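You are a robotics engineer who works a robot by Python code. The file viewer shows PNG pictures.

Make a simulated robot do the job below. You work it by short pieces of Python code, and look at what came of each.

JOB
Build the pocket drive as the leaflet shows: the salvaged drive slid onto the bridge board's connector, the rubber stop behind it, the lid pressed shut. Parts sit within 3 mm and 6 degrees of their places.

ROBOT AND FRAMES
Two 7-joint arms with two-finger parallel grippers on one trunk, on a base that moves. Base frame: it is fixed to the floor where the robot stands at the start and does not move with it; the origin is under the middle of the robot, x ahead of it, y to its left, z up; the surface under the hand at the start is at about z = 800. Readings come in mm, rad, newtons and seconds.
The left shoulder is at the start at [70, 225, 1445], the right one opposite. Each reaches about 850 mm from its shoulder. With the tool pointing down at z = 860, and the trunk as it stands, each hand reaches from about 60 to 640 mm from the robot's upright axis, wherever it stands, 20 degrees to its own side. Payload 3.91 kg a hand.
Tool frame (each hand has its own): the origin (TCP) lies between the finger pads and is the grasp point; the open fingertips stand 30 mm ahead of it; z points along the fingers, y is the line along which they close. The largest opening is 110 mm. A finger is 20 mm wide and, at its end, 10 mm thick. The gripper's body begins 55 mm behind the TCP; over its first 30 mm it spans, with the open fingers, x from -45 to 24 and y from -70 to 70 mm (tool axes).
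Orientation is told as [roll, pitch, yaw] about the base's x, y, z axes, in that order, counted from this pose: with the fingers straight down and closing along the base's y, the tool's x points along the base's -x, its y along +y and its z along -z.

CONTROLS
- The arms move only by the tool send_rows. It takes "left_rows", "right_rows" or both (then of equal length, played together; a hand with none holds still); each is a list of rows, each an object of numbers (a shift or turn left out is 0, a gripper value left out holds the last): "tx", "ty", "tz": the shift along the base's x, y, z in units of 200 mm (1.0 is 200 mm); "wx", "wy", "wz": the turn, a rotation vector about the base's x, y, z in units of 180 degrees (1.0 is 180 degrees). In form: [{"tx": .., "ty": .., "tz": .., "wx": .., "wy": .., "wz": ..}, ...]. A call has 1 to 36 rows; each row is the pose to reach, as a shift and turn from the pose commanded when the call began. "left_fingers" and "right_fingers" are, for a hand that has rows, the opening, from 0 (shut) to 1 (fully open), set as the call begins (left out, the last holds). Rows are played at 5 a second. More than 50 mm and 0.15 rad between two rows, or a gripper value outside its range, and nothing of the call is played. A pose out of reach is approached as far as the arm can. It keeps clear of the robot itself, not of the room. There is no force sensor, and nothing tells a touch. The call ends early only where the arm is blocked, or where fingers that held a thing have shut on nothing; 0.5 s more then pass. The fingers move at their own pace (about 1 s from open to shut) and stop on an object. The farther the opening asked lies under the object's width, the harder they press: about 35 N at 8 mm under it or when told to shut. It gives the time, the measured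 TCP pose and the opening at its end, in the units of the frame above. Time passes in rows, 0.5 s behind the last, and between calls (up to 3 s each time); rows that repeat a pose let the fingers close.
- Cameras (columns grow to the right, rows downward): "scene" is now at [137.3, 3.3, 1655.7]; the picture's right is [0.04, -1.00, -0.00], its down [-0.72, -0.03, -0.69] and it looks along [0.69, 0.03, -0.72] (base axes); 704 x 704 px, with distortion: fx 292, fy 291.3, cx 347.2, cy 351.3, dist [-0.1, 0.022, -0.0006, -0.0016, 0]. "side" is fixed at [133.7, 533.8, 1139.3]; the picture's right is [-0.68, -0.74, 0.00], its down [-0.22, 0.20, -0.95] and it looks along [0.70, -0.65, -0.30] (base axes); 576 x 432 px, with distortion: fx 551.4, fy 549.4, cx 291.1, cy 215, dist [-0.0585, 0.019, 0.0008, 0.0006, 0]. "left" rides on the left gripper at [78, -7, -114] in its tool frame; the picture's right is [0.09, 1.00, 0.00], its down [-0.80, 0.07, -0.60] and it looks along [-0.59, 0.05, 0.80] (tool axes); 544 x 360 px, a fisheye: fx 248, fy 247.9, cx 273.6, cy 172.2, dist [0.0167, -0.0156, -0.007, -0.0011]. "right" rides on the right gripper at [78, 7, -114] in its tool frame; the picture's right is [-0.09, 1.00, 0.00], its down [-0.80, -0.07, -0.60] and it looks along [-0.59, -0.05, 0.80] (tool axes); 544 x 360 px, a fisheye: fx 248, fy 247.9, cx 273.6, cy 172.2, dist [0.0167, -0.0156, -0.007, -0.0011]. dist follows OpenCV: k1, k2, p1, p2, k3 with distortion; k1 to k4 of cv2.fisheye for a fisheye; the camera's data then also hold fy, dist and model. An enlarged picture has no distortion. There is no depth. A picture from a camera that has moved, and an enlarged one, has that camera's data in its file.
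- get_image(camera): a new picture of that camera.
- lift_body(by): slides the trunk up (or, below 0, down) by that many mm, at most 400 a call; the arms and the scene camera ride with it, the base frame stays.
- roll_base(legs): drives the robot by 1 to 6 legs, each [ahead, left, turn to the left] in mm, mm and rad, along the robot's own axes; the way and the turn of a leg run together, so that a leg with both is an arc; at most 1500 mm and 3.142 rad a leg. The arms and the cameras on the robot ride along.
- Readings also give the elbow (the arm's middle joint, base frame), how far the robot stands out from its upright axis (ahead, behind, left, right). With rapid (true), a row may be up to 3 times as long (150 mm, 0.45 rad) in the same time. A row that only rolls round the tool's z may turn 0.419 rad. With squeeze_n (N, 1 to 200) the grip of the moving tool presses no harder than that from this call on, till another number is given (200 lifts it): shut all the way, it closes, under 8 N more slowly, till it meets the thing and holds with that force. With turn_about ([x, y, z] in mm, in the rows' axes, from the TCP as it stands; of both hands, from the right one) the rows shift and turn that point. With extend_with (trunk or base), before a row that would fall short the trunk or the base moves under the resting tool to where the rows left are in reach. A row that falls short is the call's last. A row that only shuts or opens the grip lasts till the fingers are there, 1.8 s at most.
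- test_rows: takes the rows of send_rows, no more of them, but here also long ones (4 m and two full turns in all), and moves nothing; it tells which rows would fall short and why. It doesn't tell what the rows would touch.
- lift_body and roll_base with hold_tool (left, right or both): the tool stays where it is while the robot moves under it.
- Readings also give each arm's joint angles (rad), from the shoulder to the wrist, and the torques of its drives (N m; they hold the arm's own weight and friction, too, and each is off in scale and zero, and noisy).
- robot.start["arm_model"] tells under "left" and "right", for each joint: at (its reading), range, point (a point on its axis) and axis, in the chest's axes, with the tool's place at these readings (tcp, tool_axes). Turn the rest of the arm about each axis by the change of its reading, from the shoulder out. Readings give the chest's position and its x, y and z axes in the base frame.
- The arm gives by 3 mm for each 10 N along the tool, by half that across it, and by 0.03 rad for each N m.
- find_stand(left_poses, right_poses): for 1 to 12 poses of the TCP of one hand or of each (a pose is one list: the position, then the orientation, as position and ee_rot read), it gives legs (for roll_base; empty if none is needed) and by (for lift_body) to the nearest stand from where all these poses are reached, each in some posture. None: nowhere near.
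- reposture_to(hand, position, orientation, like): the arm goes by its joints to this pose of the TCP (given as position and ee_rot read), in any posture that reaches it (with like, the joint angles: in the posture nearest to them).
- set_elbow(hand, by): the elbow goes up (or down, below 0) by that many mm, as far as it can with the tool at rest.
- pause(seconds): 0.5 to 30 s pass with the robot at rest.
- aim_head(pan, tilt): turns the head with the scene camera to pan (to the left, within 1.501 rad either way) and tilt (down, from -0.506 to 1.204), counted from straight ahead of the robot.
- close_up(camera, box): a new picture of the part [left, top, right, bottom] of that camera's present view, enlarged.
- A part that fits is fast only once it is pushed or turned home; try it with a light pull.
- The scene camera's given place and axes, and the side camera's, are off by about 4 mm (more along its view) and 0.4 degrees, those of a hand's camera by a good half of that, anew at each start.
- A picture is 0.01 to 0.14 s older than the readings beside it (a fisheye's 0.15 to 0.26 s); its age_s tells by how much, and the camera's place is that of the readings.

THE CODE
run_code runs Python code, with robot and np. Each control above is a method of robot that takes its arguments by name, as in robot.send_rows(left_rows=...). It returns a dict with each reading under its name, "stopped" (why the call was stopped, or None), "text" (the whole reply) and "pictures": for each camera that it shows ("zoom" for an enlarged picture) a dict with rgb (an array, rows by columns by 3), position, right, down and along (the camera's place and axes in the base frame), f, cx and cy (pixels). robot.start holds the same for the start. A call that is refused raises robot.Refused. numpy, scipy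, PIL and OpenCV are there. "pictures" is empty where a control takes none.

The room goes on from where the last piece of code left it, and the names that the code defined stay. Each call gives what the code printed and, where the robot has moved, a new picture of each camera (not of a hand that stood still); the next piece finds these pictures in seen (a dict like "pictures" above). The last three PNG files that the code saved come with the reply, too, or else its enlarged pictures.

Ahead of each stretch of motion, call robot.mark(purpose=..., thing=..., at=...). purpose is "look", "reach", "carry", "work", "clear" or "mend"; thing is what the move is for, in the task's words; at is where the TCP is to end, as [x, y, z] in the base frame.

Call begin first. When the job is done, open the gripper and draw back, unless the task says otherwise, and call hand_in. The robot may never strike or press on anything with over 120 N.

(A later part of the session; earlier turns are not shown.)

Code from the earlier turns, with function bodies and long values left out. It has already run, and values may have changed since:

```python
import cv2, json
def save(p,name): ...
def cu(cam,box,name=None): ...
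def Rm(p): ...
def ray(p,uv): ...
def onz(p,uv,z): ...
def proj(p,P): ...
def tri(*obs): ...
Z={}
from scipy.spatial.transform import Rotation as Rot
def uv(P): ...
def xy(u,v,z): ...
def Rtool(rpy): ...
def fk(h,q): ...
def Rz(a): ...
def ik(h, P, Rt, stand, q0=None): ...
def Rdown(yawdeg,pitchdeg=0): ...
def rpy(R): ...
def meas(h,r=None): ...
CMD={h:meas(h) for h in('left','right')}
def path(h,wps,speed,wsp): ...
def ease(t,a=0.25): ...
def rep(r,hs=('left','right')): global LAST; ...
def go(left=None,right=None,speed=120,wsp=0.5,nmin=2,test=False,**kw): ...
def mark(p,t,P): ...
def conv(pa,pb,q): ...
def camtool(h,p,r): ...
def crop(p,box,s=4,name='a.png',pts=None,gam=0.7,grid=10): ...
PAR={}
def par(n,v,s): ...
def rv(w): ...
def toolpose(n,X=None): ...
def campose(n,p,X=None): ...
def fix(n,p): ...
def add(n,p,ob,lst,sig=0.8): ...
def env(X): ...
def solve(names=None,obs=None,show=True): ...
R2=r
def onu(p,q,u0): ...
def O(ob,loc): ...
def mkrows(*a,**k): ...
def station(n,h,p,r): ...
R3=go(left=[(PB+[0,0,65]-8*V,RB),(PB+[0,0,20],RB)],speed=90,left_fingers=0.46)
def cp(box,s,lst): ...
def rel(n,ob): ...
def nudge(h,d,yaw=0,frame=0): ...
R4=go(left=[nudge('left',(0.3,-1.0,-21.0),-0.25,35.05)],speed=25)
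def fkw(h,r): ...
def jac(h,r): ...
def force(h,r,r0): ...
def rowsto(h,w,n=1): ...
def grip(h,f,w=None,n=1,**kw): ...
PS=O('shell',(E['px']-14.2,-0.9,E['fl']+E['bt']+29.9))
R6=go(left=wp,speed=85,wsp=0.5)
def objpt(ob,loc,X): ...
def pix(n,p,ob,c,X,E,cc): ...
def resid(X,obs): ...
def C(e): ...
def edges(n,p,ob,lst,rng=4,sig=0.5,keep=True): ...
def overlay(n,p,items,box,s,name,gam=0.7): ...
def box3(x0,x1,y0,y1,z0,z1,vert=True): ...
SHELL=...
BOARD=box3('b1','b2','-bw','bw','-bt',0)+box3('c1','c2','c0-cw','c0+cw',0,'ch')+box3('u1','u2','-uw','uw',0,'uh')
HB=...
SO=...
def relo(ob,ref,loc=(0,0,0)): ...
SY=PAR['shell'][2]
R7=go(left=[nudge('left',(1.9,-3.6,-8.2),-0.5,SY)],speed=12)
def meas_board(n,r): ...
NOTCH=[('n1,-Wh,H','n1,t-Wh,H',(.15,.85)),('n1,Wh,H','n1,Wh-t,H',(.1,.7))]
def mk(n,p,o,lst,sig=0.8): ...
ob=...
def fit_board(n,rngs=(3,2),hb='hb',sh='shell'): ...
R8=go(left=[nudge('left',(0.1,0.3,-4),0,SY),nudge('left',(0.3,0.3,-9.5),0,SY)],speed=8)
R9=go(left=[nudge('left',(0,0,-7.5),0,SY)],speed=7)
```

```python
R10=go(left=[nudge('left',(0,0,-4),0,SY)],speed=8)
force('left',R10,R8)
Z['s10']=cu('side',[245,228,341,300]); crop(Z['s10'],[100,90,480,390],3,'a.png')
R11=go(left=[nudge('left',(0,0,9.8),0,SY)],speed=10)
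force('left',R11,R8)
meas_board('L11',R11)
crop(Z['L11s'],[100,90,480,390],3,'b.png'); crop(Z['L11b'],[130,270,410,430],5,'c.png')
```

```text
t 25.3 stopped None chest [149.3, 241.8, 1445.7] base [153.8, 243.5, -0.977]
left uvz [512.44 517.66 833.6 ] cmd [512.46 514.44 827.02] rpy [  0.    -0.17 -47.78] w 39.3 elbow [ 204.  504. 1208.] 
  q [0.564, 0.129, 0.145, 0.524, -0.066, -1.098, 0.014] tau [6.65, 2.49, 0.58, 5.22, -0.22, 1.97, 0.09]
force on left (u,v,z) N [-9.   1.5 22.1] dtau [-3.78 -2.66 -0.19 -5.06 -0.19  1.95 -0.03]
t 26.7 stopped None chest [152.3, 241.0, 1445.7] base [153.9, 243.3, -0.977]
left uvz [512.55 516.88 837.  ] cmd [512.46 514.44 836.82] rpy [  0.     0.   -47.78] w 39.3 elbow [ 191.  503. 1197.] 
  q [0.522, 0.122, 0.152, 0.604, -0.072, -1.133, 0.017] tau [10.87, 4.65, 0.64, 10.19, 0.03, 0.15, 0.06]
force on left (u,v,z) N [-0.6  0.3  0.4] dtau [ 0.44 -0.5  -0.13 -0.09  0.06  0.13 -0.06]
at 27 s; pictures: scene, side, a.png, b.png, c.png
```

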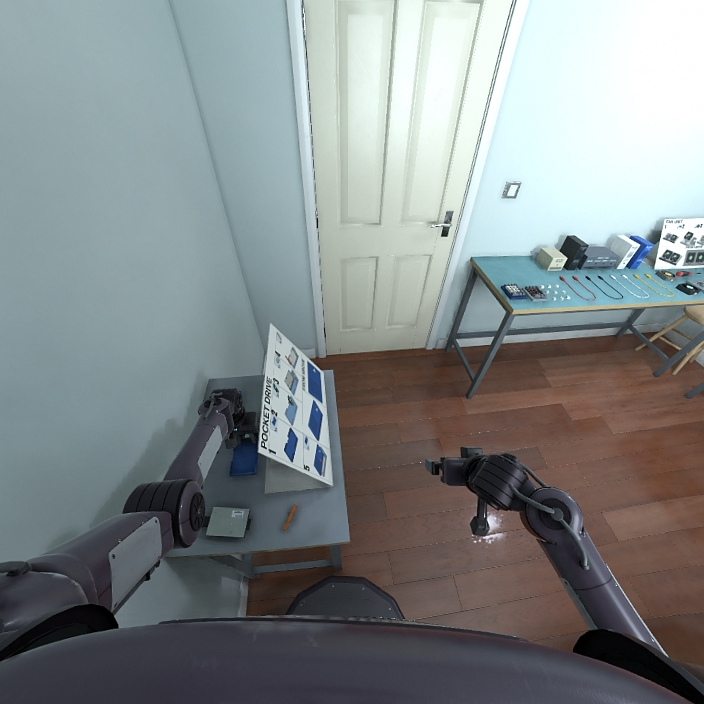

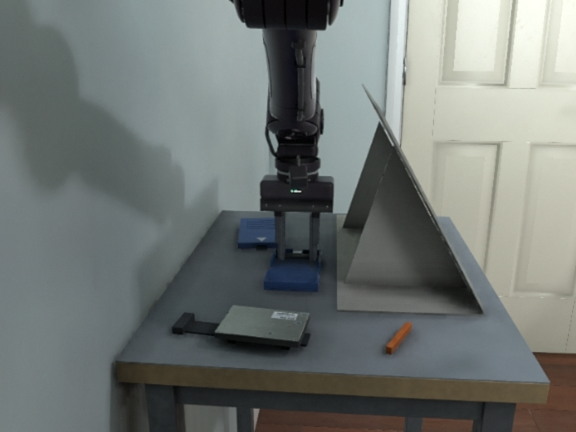

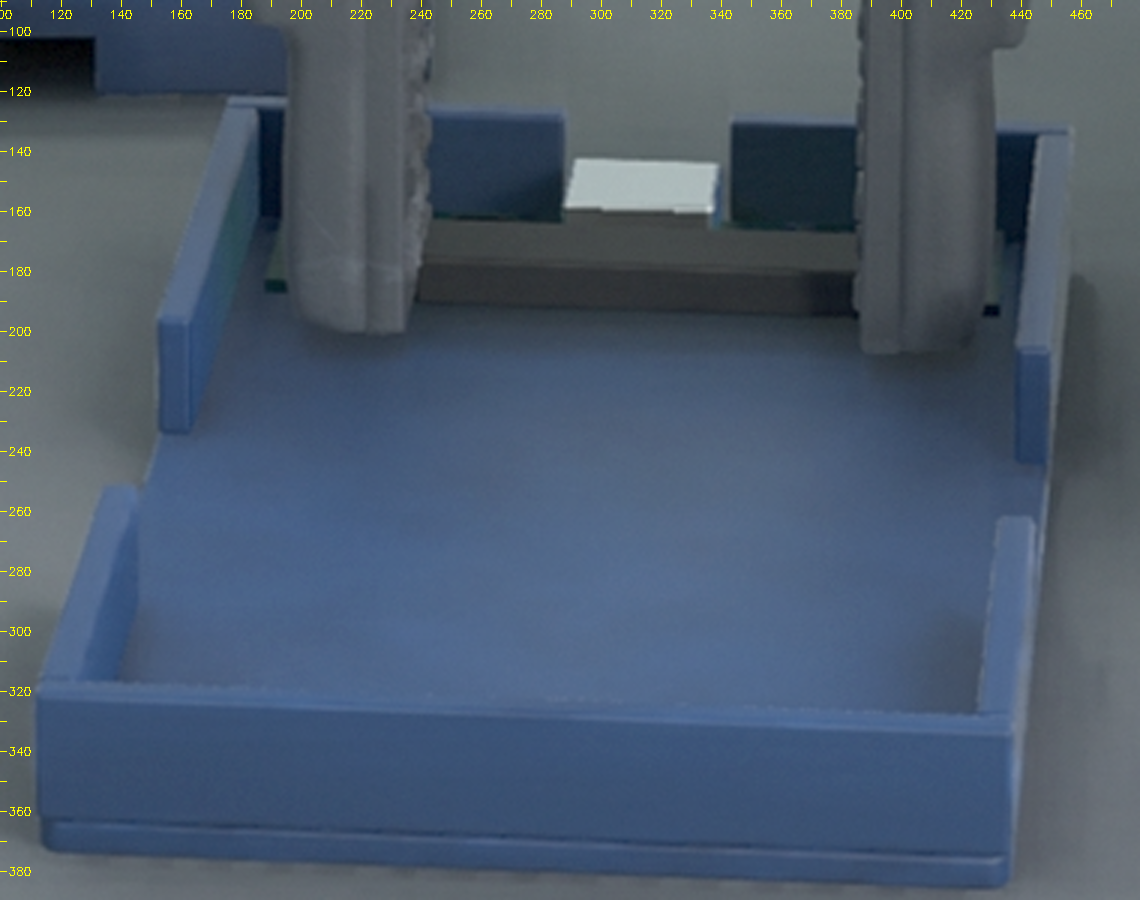

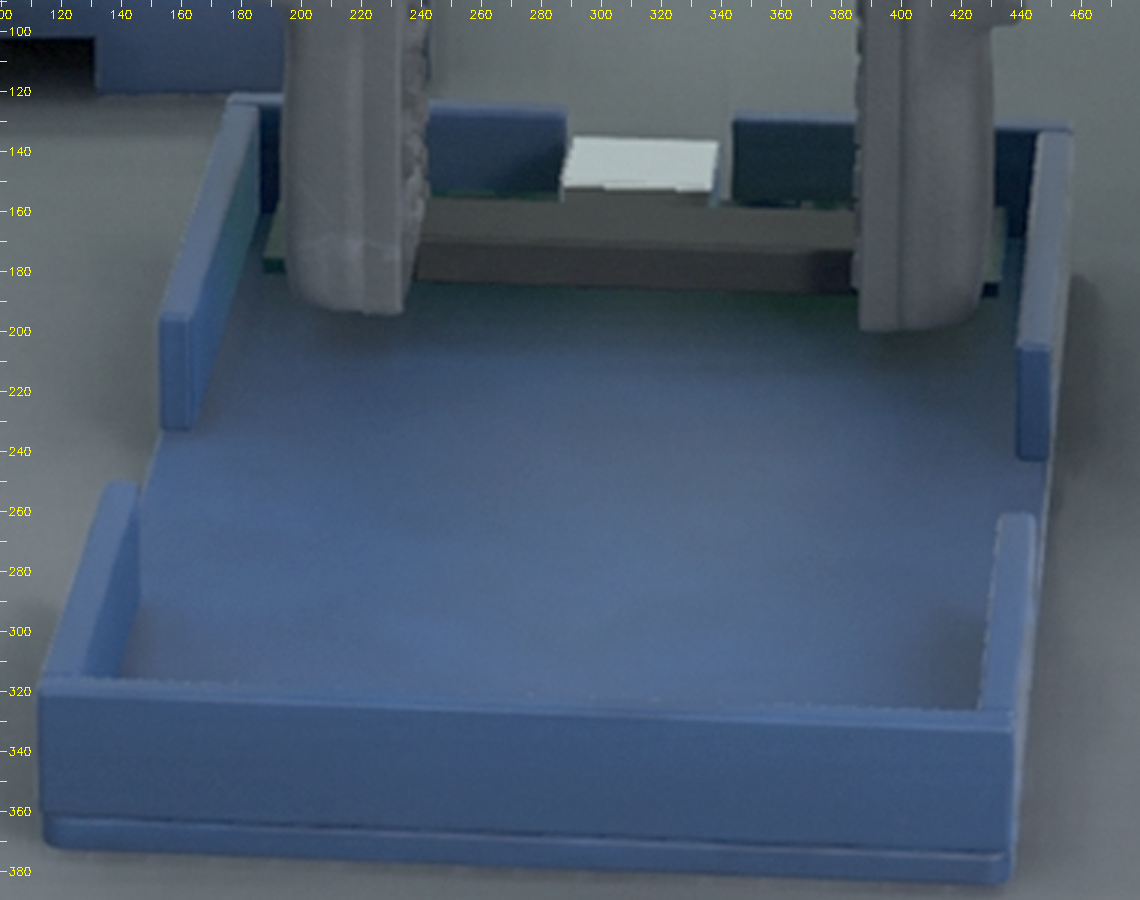

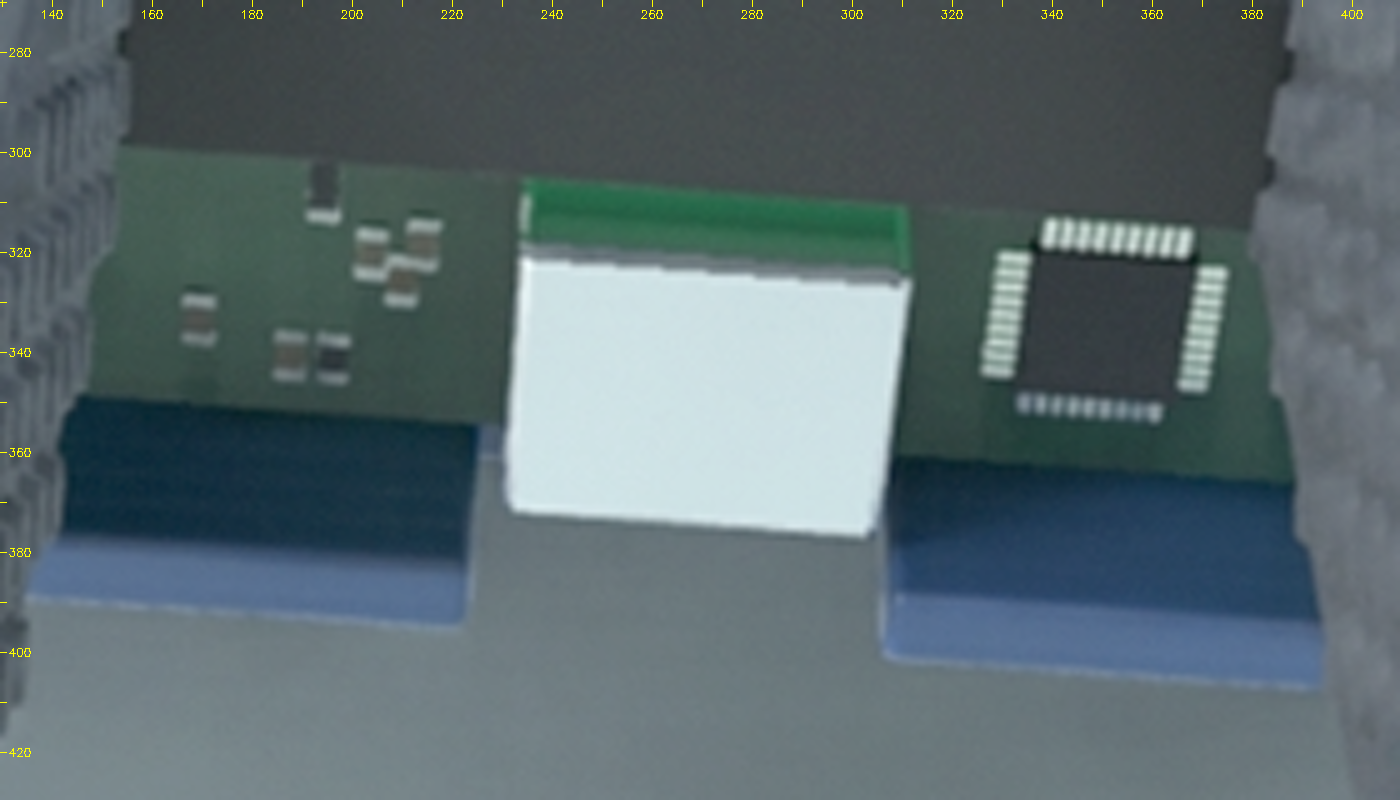

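```python
print(Z['L11b']['age_s'])
meas_board('L11',R11); print(Z['L11b']['age_s'])
crop(Z['L11s'],[100,90,480,390],3,'a.png'); crop(Z['L11b'],[130,270,410,430],5,'b.png')
Z['h11']=cu('scene',[185,390,302,507],'c.png')
```

```text
0.214
0.214
at 27 s; pictures: a.png, b.png, c.png
```

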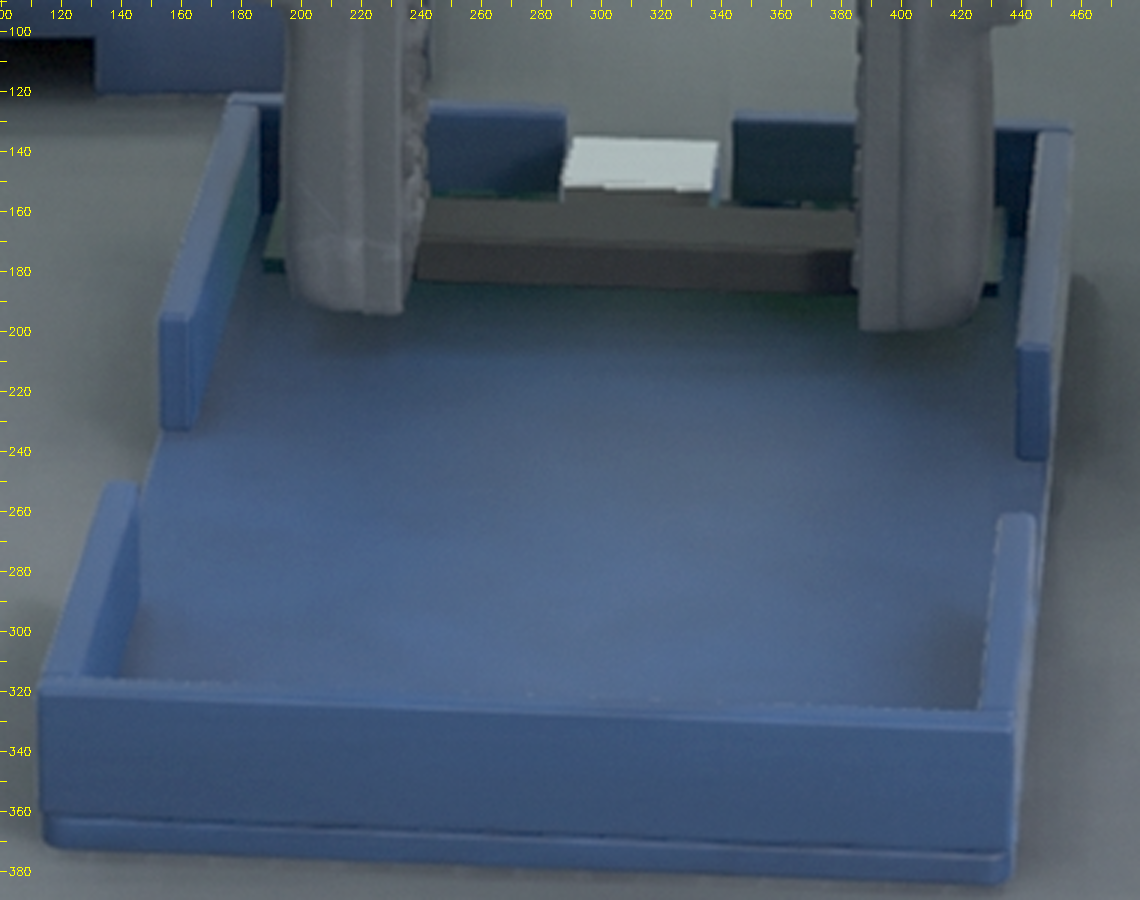

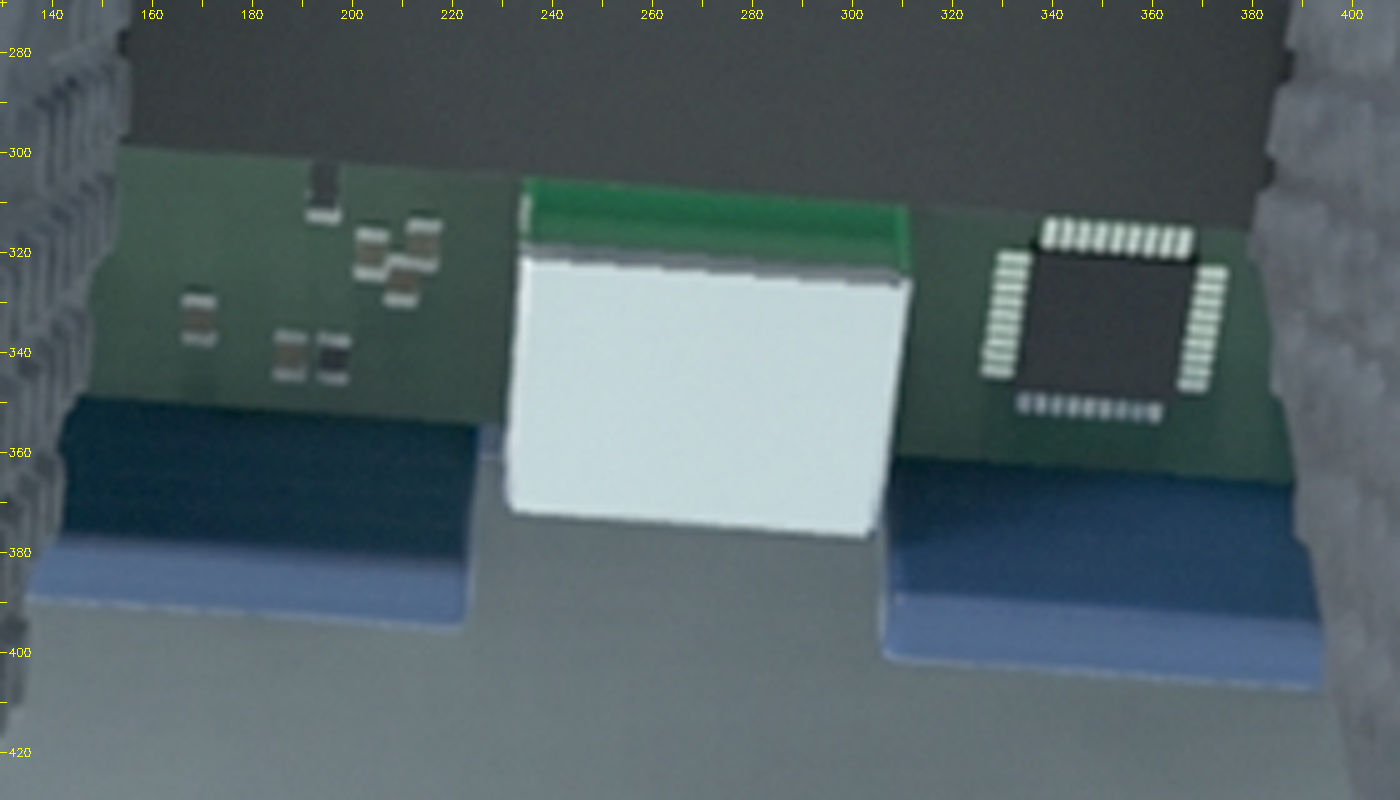

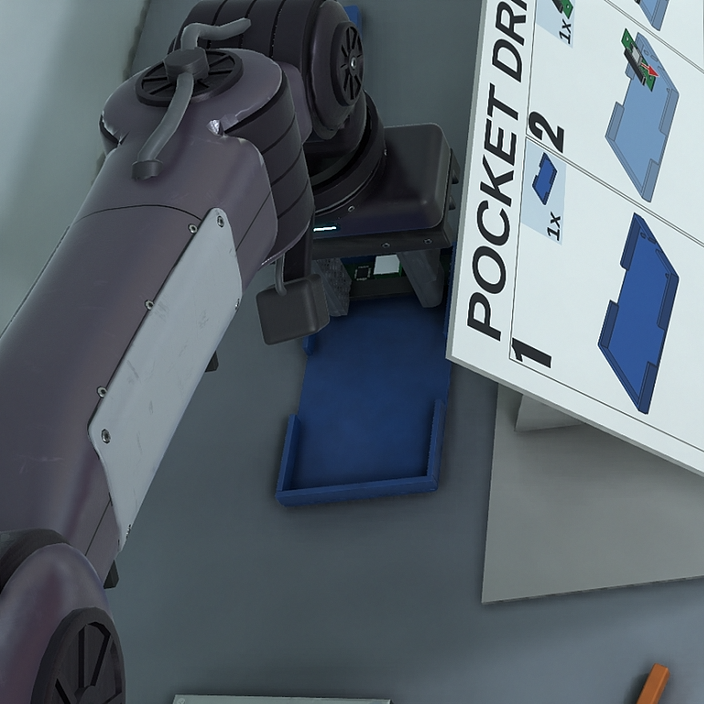

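```python
R11=robot.pause(seconds=0.5); rep(R11,['left']); force('left',R11,R8)
meas_board('L11',R11); print(Z['L11b']['age_s'])
crop(Z['L11s'],[100,90,480,390],3,'a.png'); crop(Z['L11b'],[130,270,410,430],5,'b.png')
```

```text
t 27.2 stopped None chest [152.7, 240.7, 1445.8] base [153.8, 243.4, -0.977]
left uvz [513.04 516.98 836.9 ] cmd [512.46 514.44 836.82] rpy [  0.     0.   -47.78] w 39.3 elbow [ 192.  506. 1198.] 
  q [0.522, 0.122, 0.152, 0.602, -0.072, -1.133, 0.017] tau [10.46, 4.95, 0.46, 10.13, -0.02, 0.03, 0.09]
force on left (u,v,z) N [-0.1  0.2  0.2] dtau [ 0.03 -0.2  -0.31 -0.15  0.01  0.01 -0.03]
0.225
at 27 s; pictures: scene, side, a.png, b.png
```

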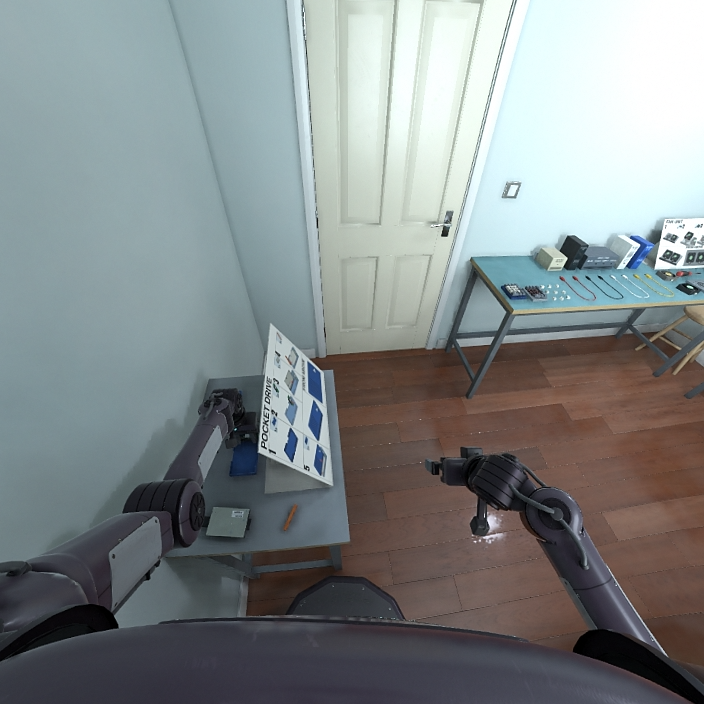

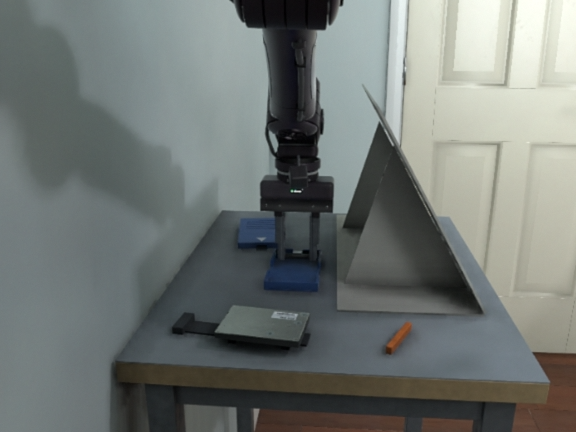

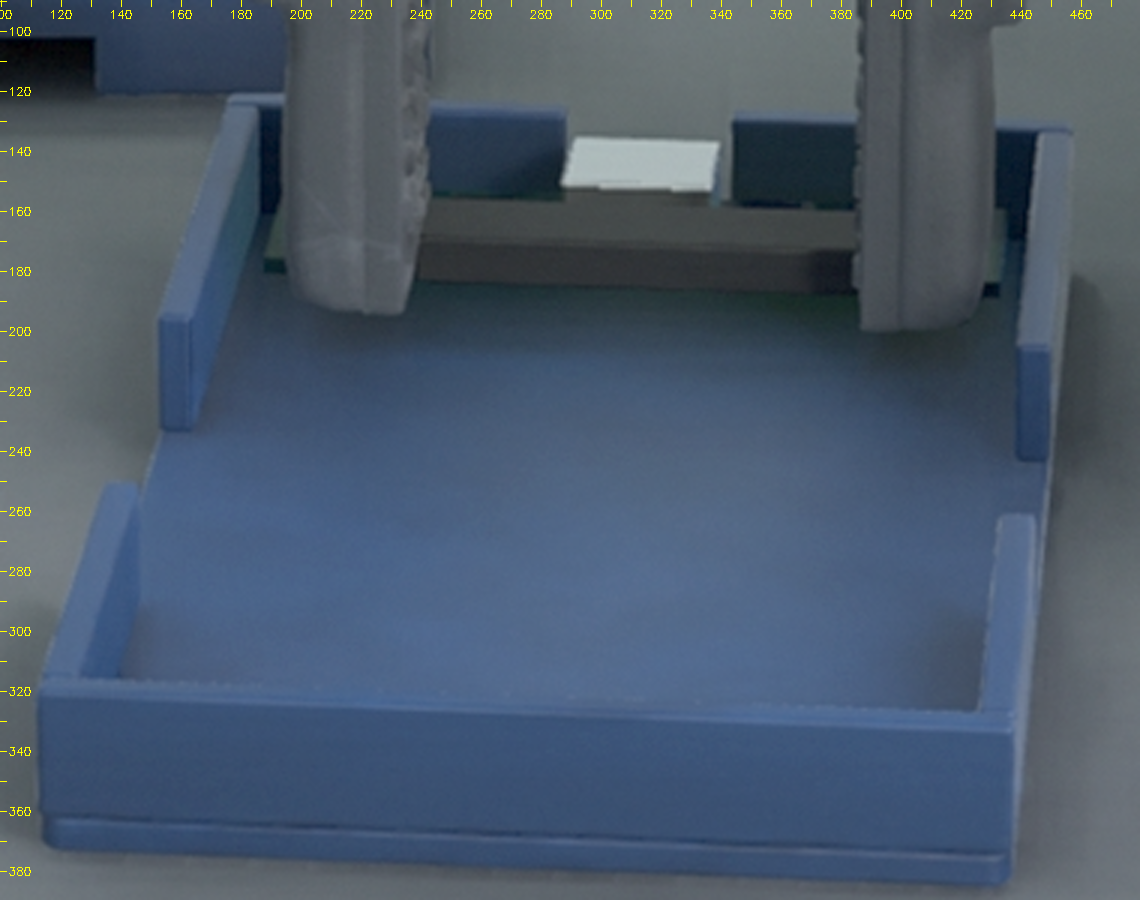

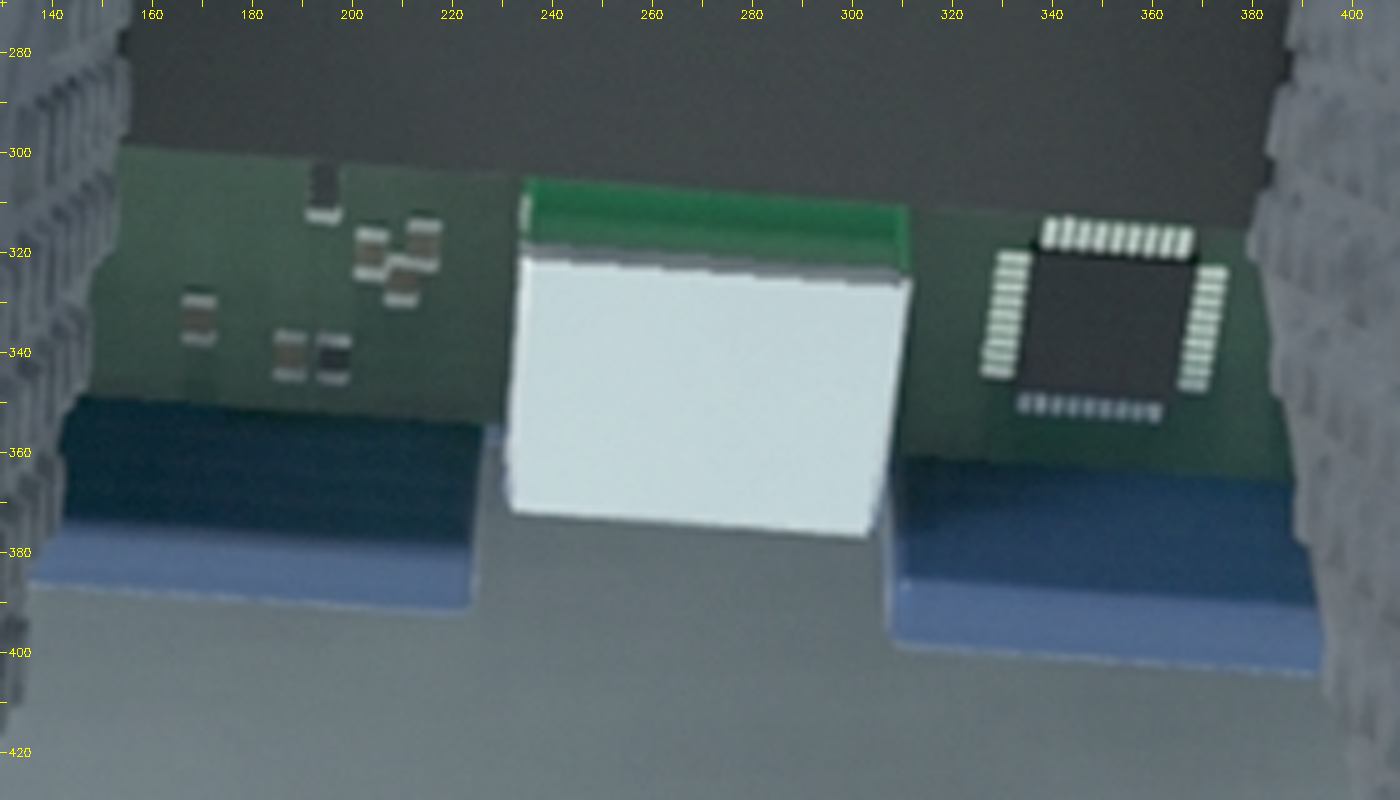

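```python
E=env(PAR); print([pix('side',Z['s10'],'shell',C(e),PAR,E,{}) for e in('px+b1,bw,fl','px+b1,-bw,fl','px+b1,bw,fl+bt','px+b1,-bw,fl+bt')])
mark('work','bridge board',PS)
R12=go(left=[nudge('left',(0,-0.2,7.5),0,SY),nudge('left',(0,-0.3,-1.8),0,SY),nudge('left',(-0.8,-0.3,-12.5),0,SY)],speed=10)
force('left',R12,R8)
meas_board('L12',R12)
crop(Z['L12s'],[100,90,480,390],3,'a.png'); crop(Z['L12b'],[130,270,410,430],5,'b.png')
```

```text
[array([188.02, 186.97]), array([433.41, 195.56]), array([187.99, 181.65]), array([433.5 , 190.21])]
t 30.1 stopped None chest [149.2, 245.0, 1445.5] base [153.8, 243.5, -0.977]
left uvz [512.34 516.94 834.2 ] cmd [511.66 514.15 824.32] rpy [  0.11  -0.34 -47.67] w 39.3 elbow [ 203.  505. 1206.] 
  q [0.567, 0.129, 0.145, 0.515, -0.066, -1.091, 0.014] tau [6.19, 2.12, 0.03, 3.33, -0.09, 2.02, 0.08]
force on left (u,v,z) N [-9.3  1.5 25.1] dtau [-4.24 -3.03 -0.74 -6.95 -0.06  2.   -0.04]
at 30 s; pictures: scene, side, a.png, b.png
```

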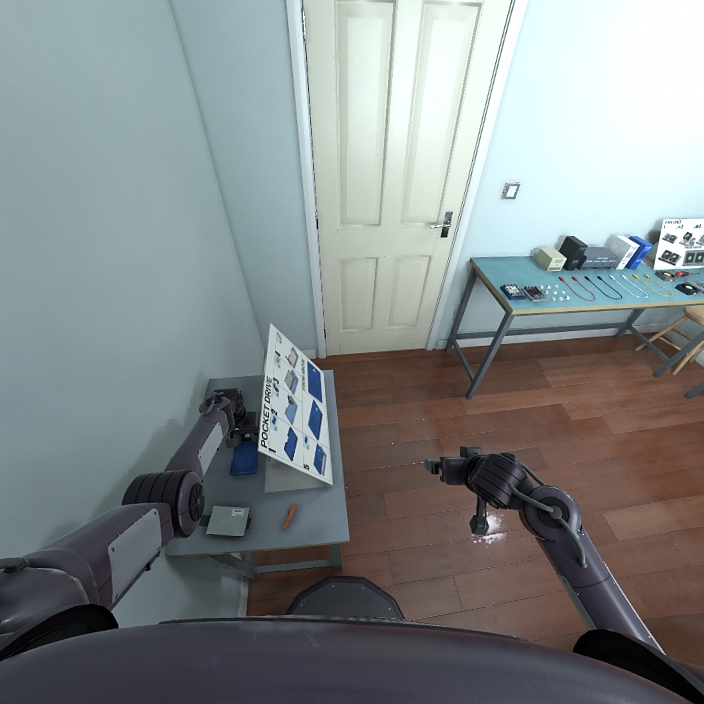

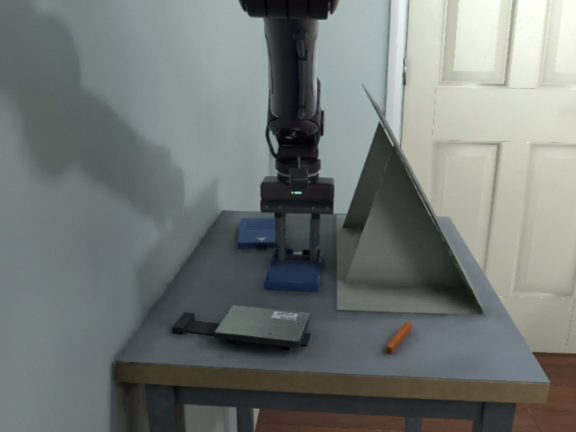

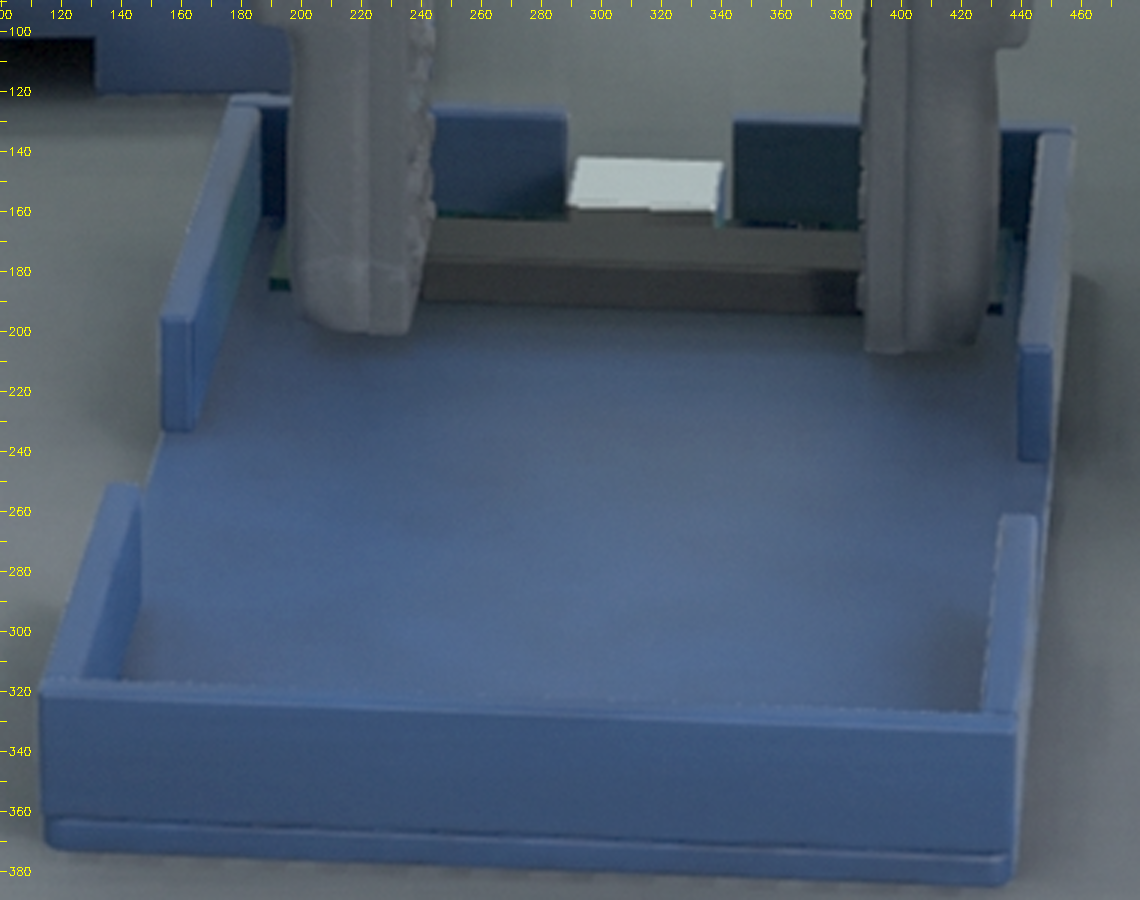

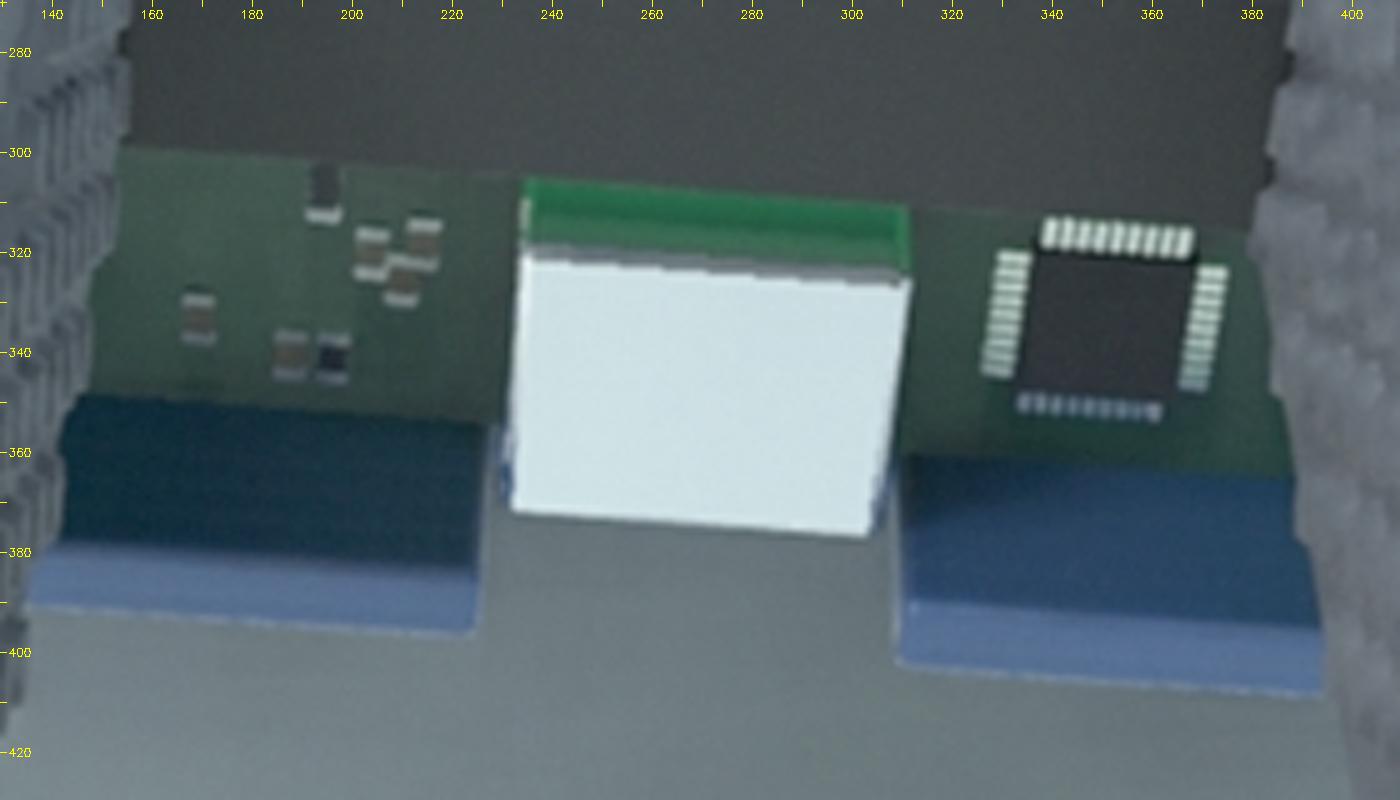

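```python
R13=go(left=[nudge('left',(0.7,0,11.6),0,SY)],speed=12)
force('left',R13,R8)
meas_board('L13',R13)
crop(Z['L13s'],[100,90,480,390],3,'a.png')
def shift(pa,pb,box,m=14):
    a=cv2.cvtColor(pa['rgb'],cv2.COLOR_RGB2GRAY); b=cv2.cvtColor(pb['rgb'],cv2.COLOR_RGB2GRAY)
    a=pa['rgb'];b=pb['rgb']
    t=cv2.resize(a[box[1]:box[3],box[0]:box[2]],None,fx=5,fy=5,interpolation=cv2.INTER_CUBIC); s=cv2.resize(b[box[1]-m:box[3]+m,box[0]-m:box[2]+m],None,fx=5,fy=5,interpolation=cv2.INTER_CUBIC)
    r=cv2.matchTemplate(s,t,cv2.TM_CCOEFF_NORMED); _,v,_,l=cv2.minMaxLoc(r); return np.array(l)/5-m,round(v,2)
print('usb',shift(Z['L12s'],Z['L13s'],[290,135,342,168]),'shell front',shift(Z['L12s'],Z['L13s'],[440,120,468,150]),'shell rear',shift(Z['L12s'],Z['L13s'],[410,350,450,395]))
```

```text
t 31.4 stopped None chest [154.2, 240.0, 1444.0] base [153.9, 243.3, -0.977]
left uvz [512.83 517.04 835.8 ] cmd [512.36 514.14 835.92] rpy [ -0.06  -0.06 -47.78] w 39.3 elbow [ 193.  503. 1198.] 
  q [0.525, 0.124, 0.15, 0.595, -0.072, -1.127, 0.019] tau [9.95, 4.25, 0.91, 10.19, -0.12, -0.14, 0.04]
force on left (u,v,z) N [ 0.7  0.8 -0. ] dtau [-0.48 -0.9   0.14 -0.09 -0.09 -0.16 -0.08]
usb (array([-1. , -2.2]), 0.99) shell front (array([ 0. , -0.4]), 0.99) shell rear (array([ 0. , -0.4]), 0.97)
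at 31 s; pictures: scene, side, a.png
```

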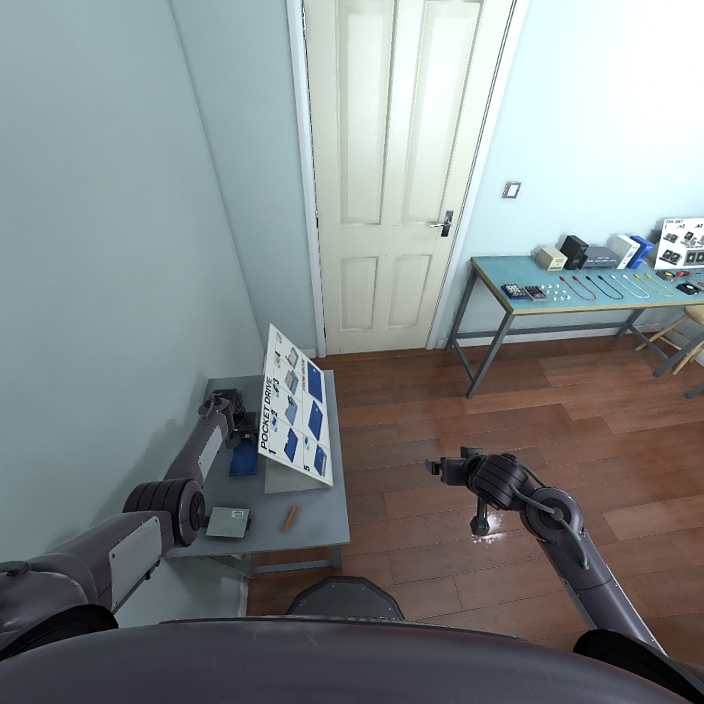

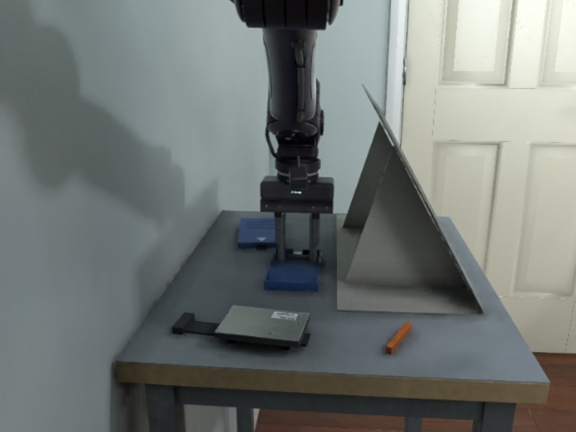

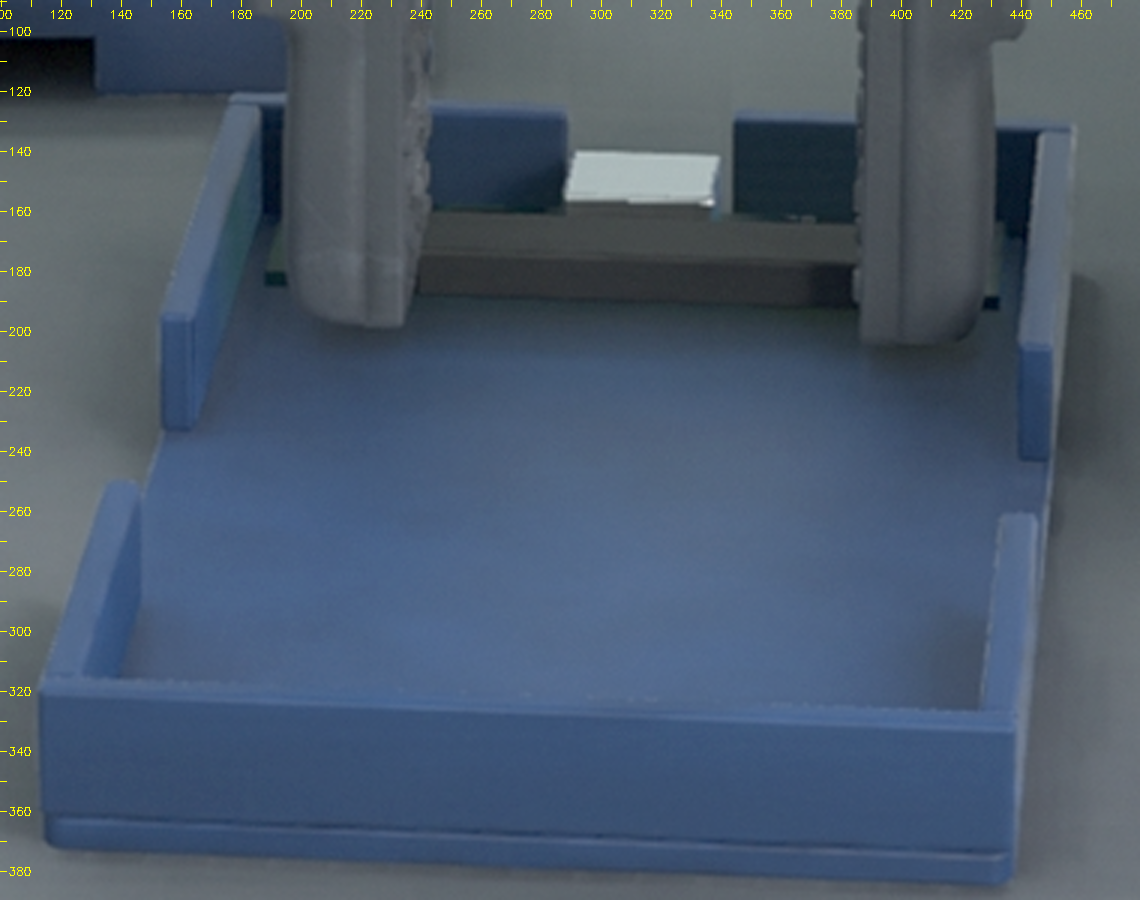

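```python
P,R=CMD['left']; mark('clear','bridge board',P+[0,0,28])
grip('left',0.405,nudge('left',(0,-0.1,-0.6),0,SY),n=2)
R14=go(left=[nudge('left',(-0.5,0,12),0,SY),nudge('left',(-10,0,30),0,SY)],speed=45)
meas_board('L14',R14)
crop(Z['L14s'],[100,90,480,390],3,'a.png'); crop(Z['L14b'],[0,0,544,544],2,'b.png')
```

```text
t 32.6 stopped None chest [153.8, 240.3, 1444.2] base [153.8, 243.4, -0.977]
left uvz [512.77 516.68 835.8 ] cmd [512.36 514.04 835.32] rpy [ -0.06  -0.06 -47.67] w 44.8 elbow [ 194.  505. 1197.] 
  q [0.529, 0.122, 0.148, 0.59, -0.07, -1.126, 0.019] tau [10.8, 4.72, 0.29, 10.18, -0.04, 0.04, 0.08]
t 33.9 stopped None chest [153.5, 240.3, 1445.3] base [153.8, 243.4, -0.977]
left uvz [501.83 516.07 864.2 ] cmd [502.36 514.08 865.32] rpy [ -0.06  -0.06 -47.78] w 44.8 elbow [ 160.  503. 1179.] 
  q [0.398, 0.101, 0.173, 0.871, -0.089, -1.278, 0.033] tau [10.19, 4.16, 0.88, 10.63, 0.07, 0.14, 0.08]
at 34 s; pictures: scene, left, side, a.png, b.png
```

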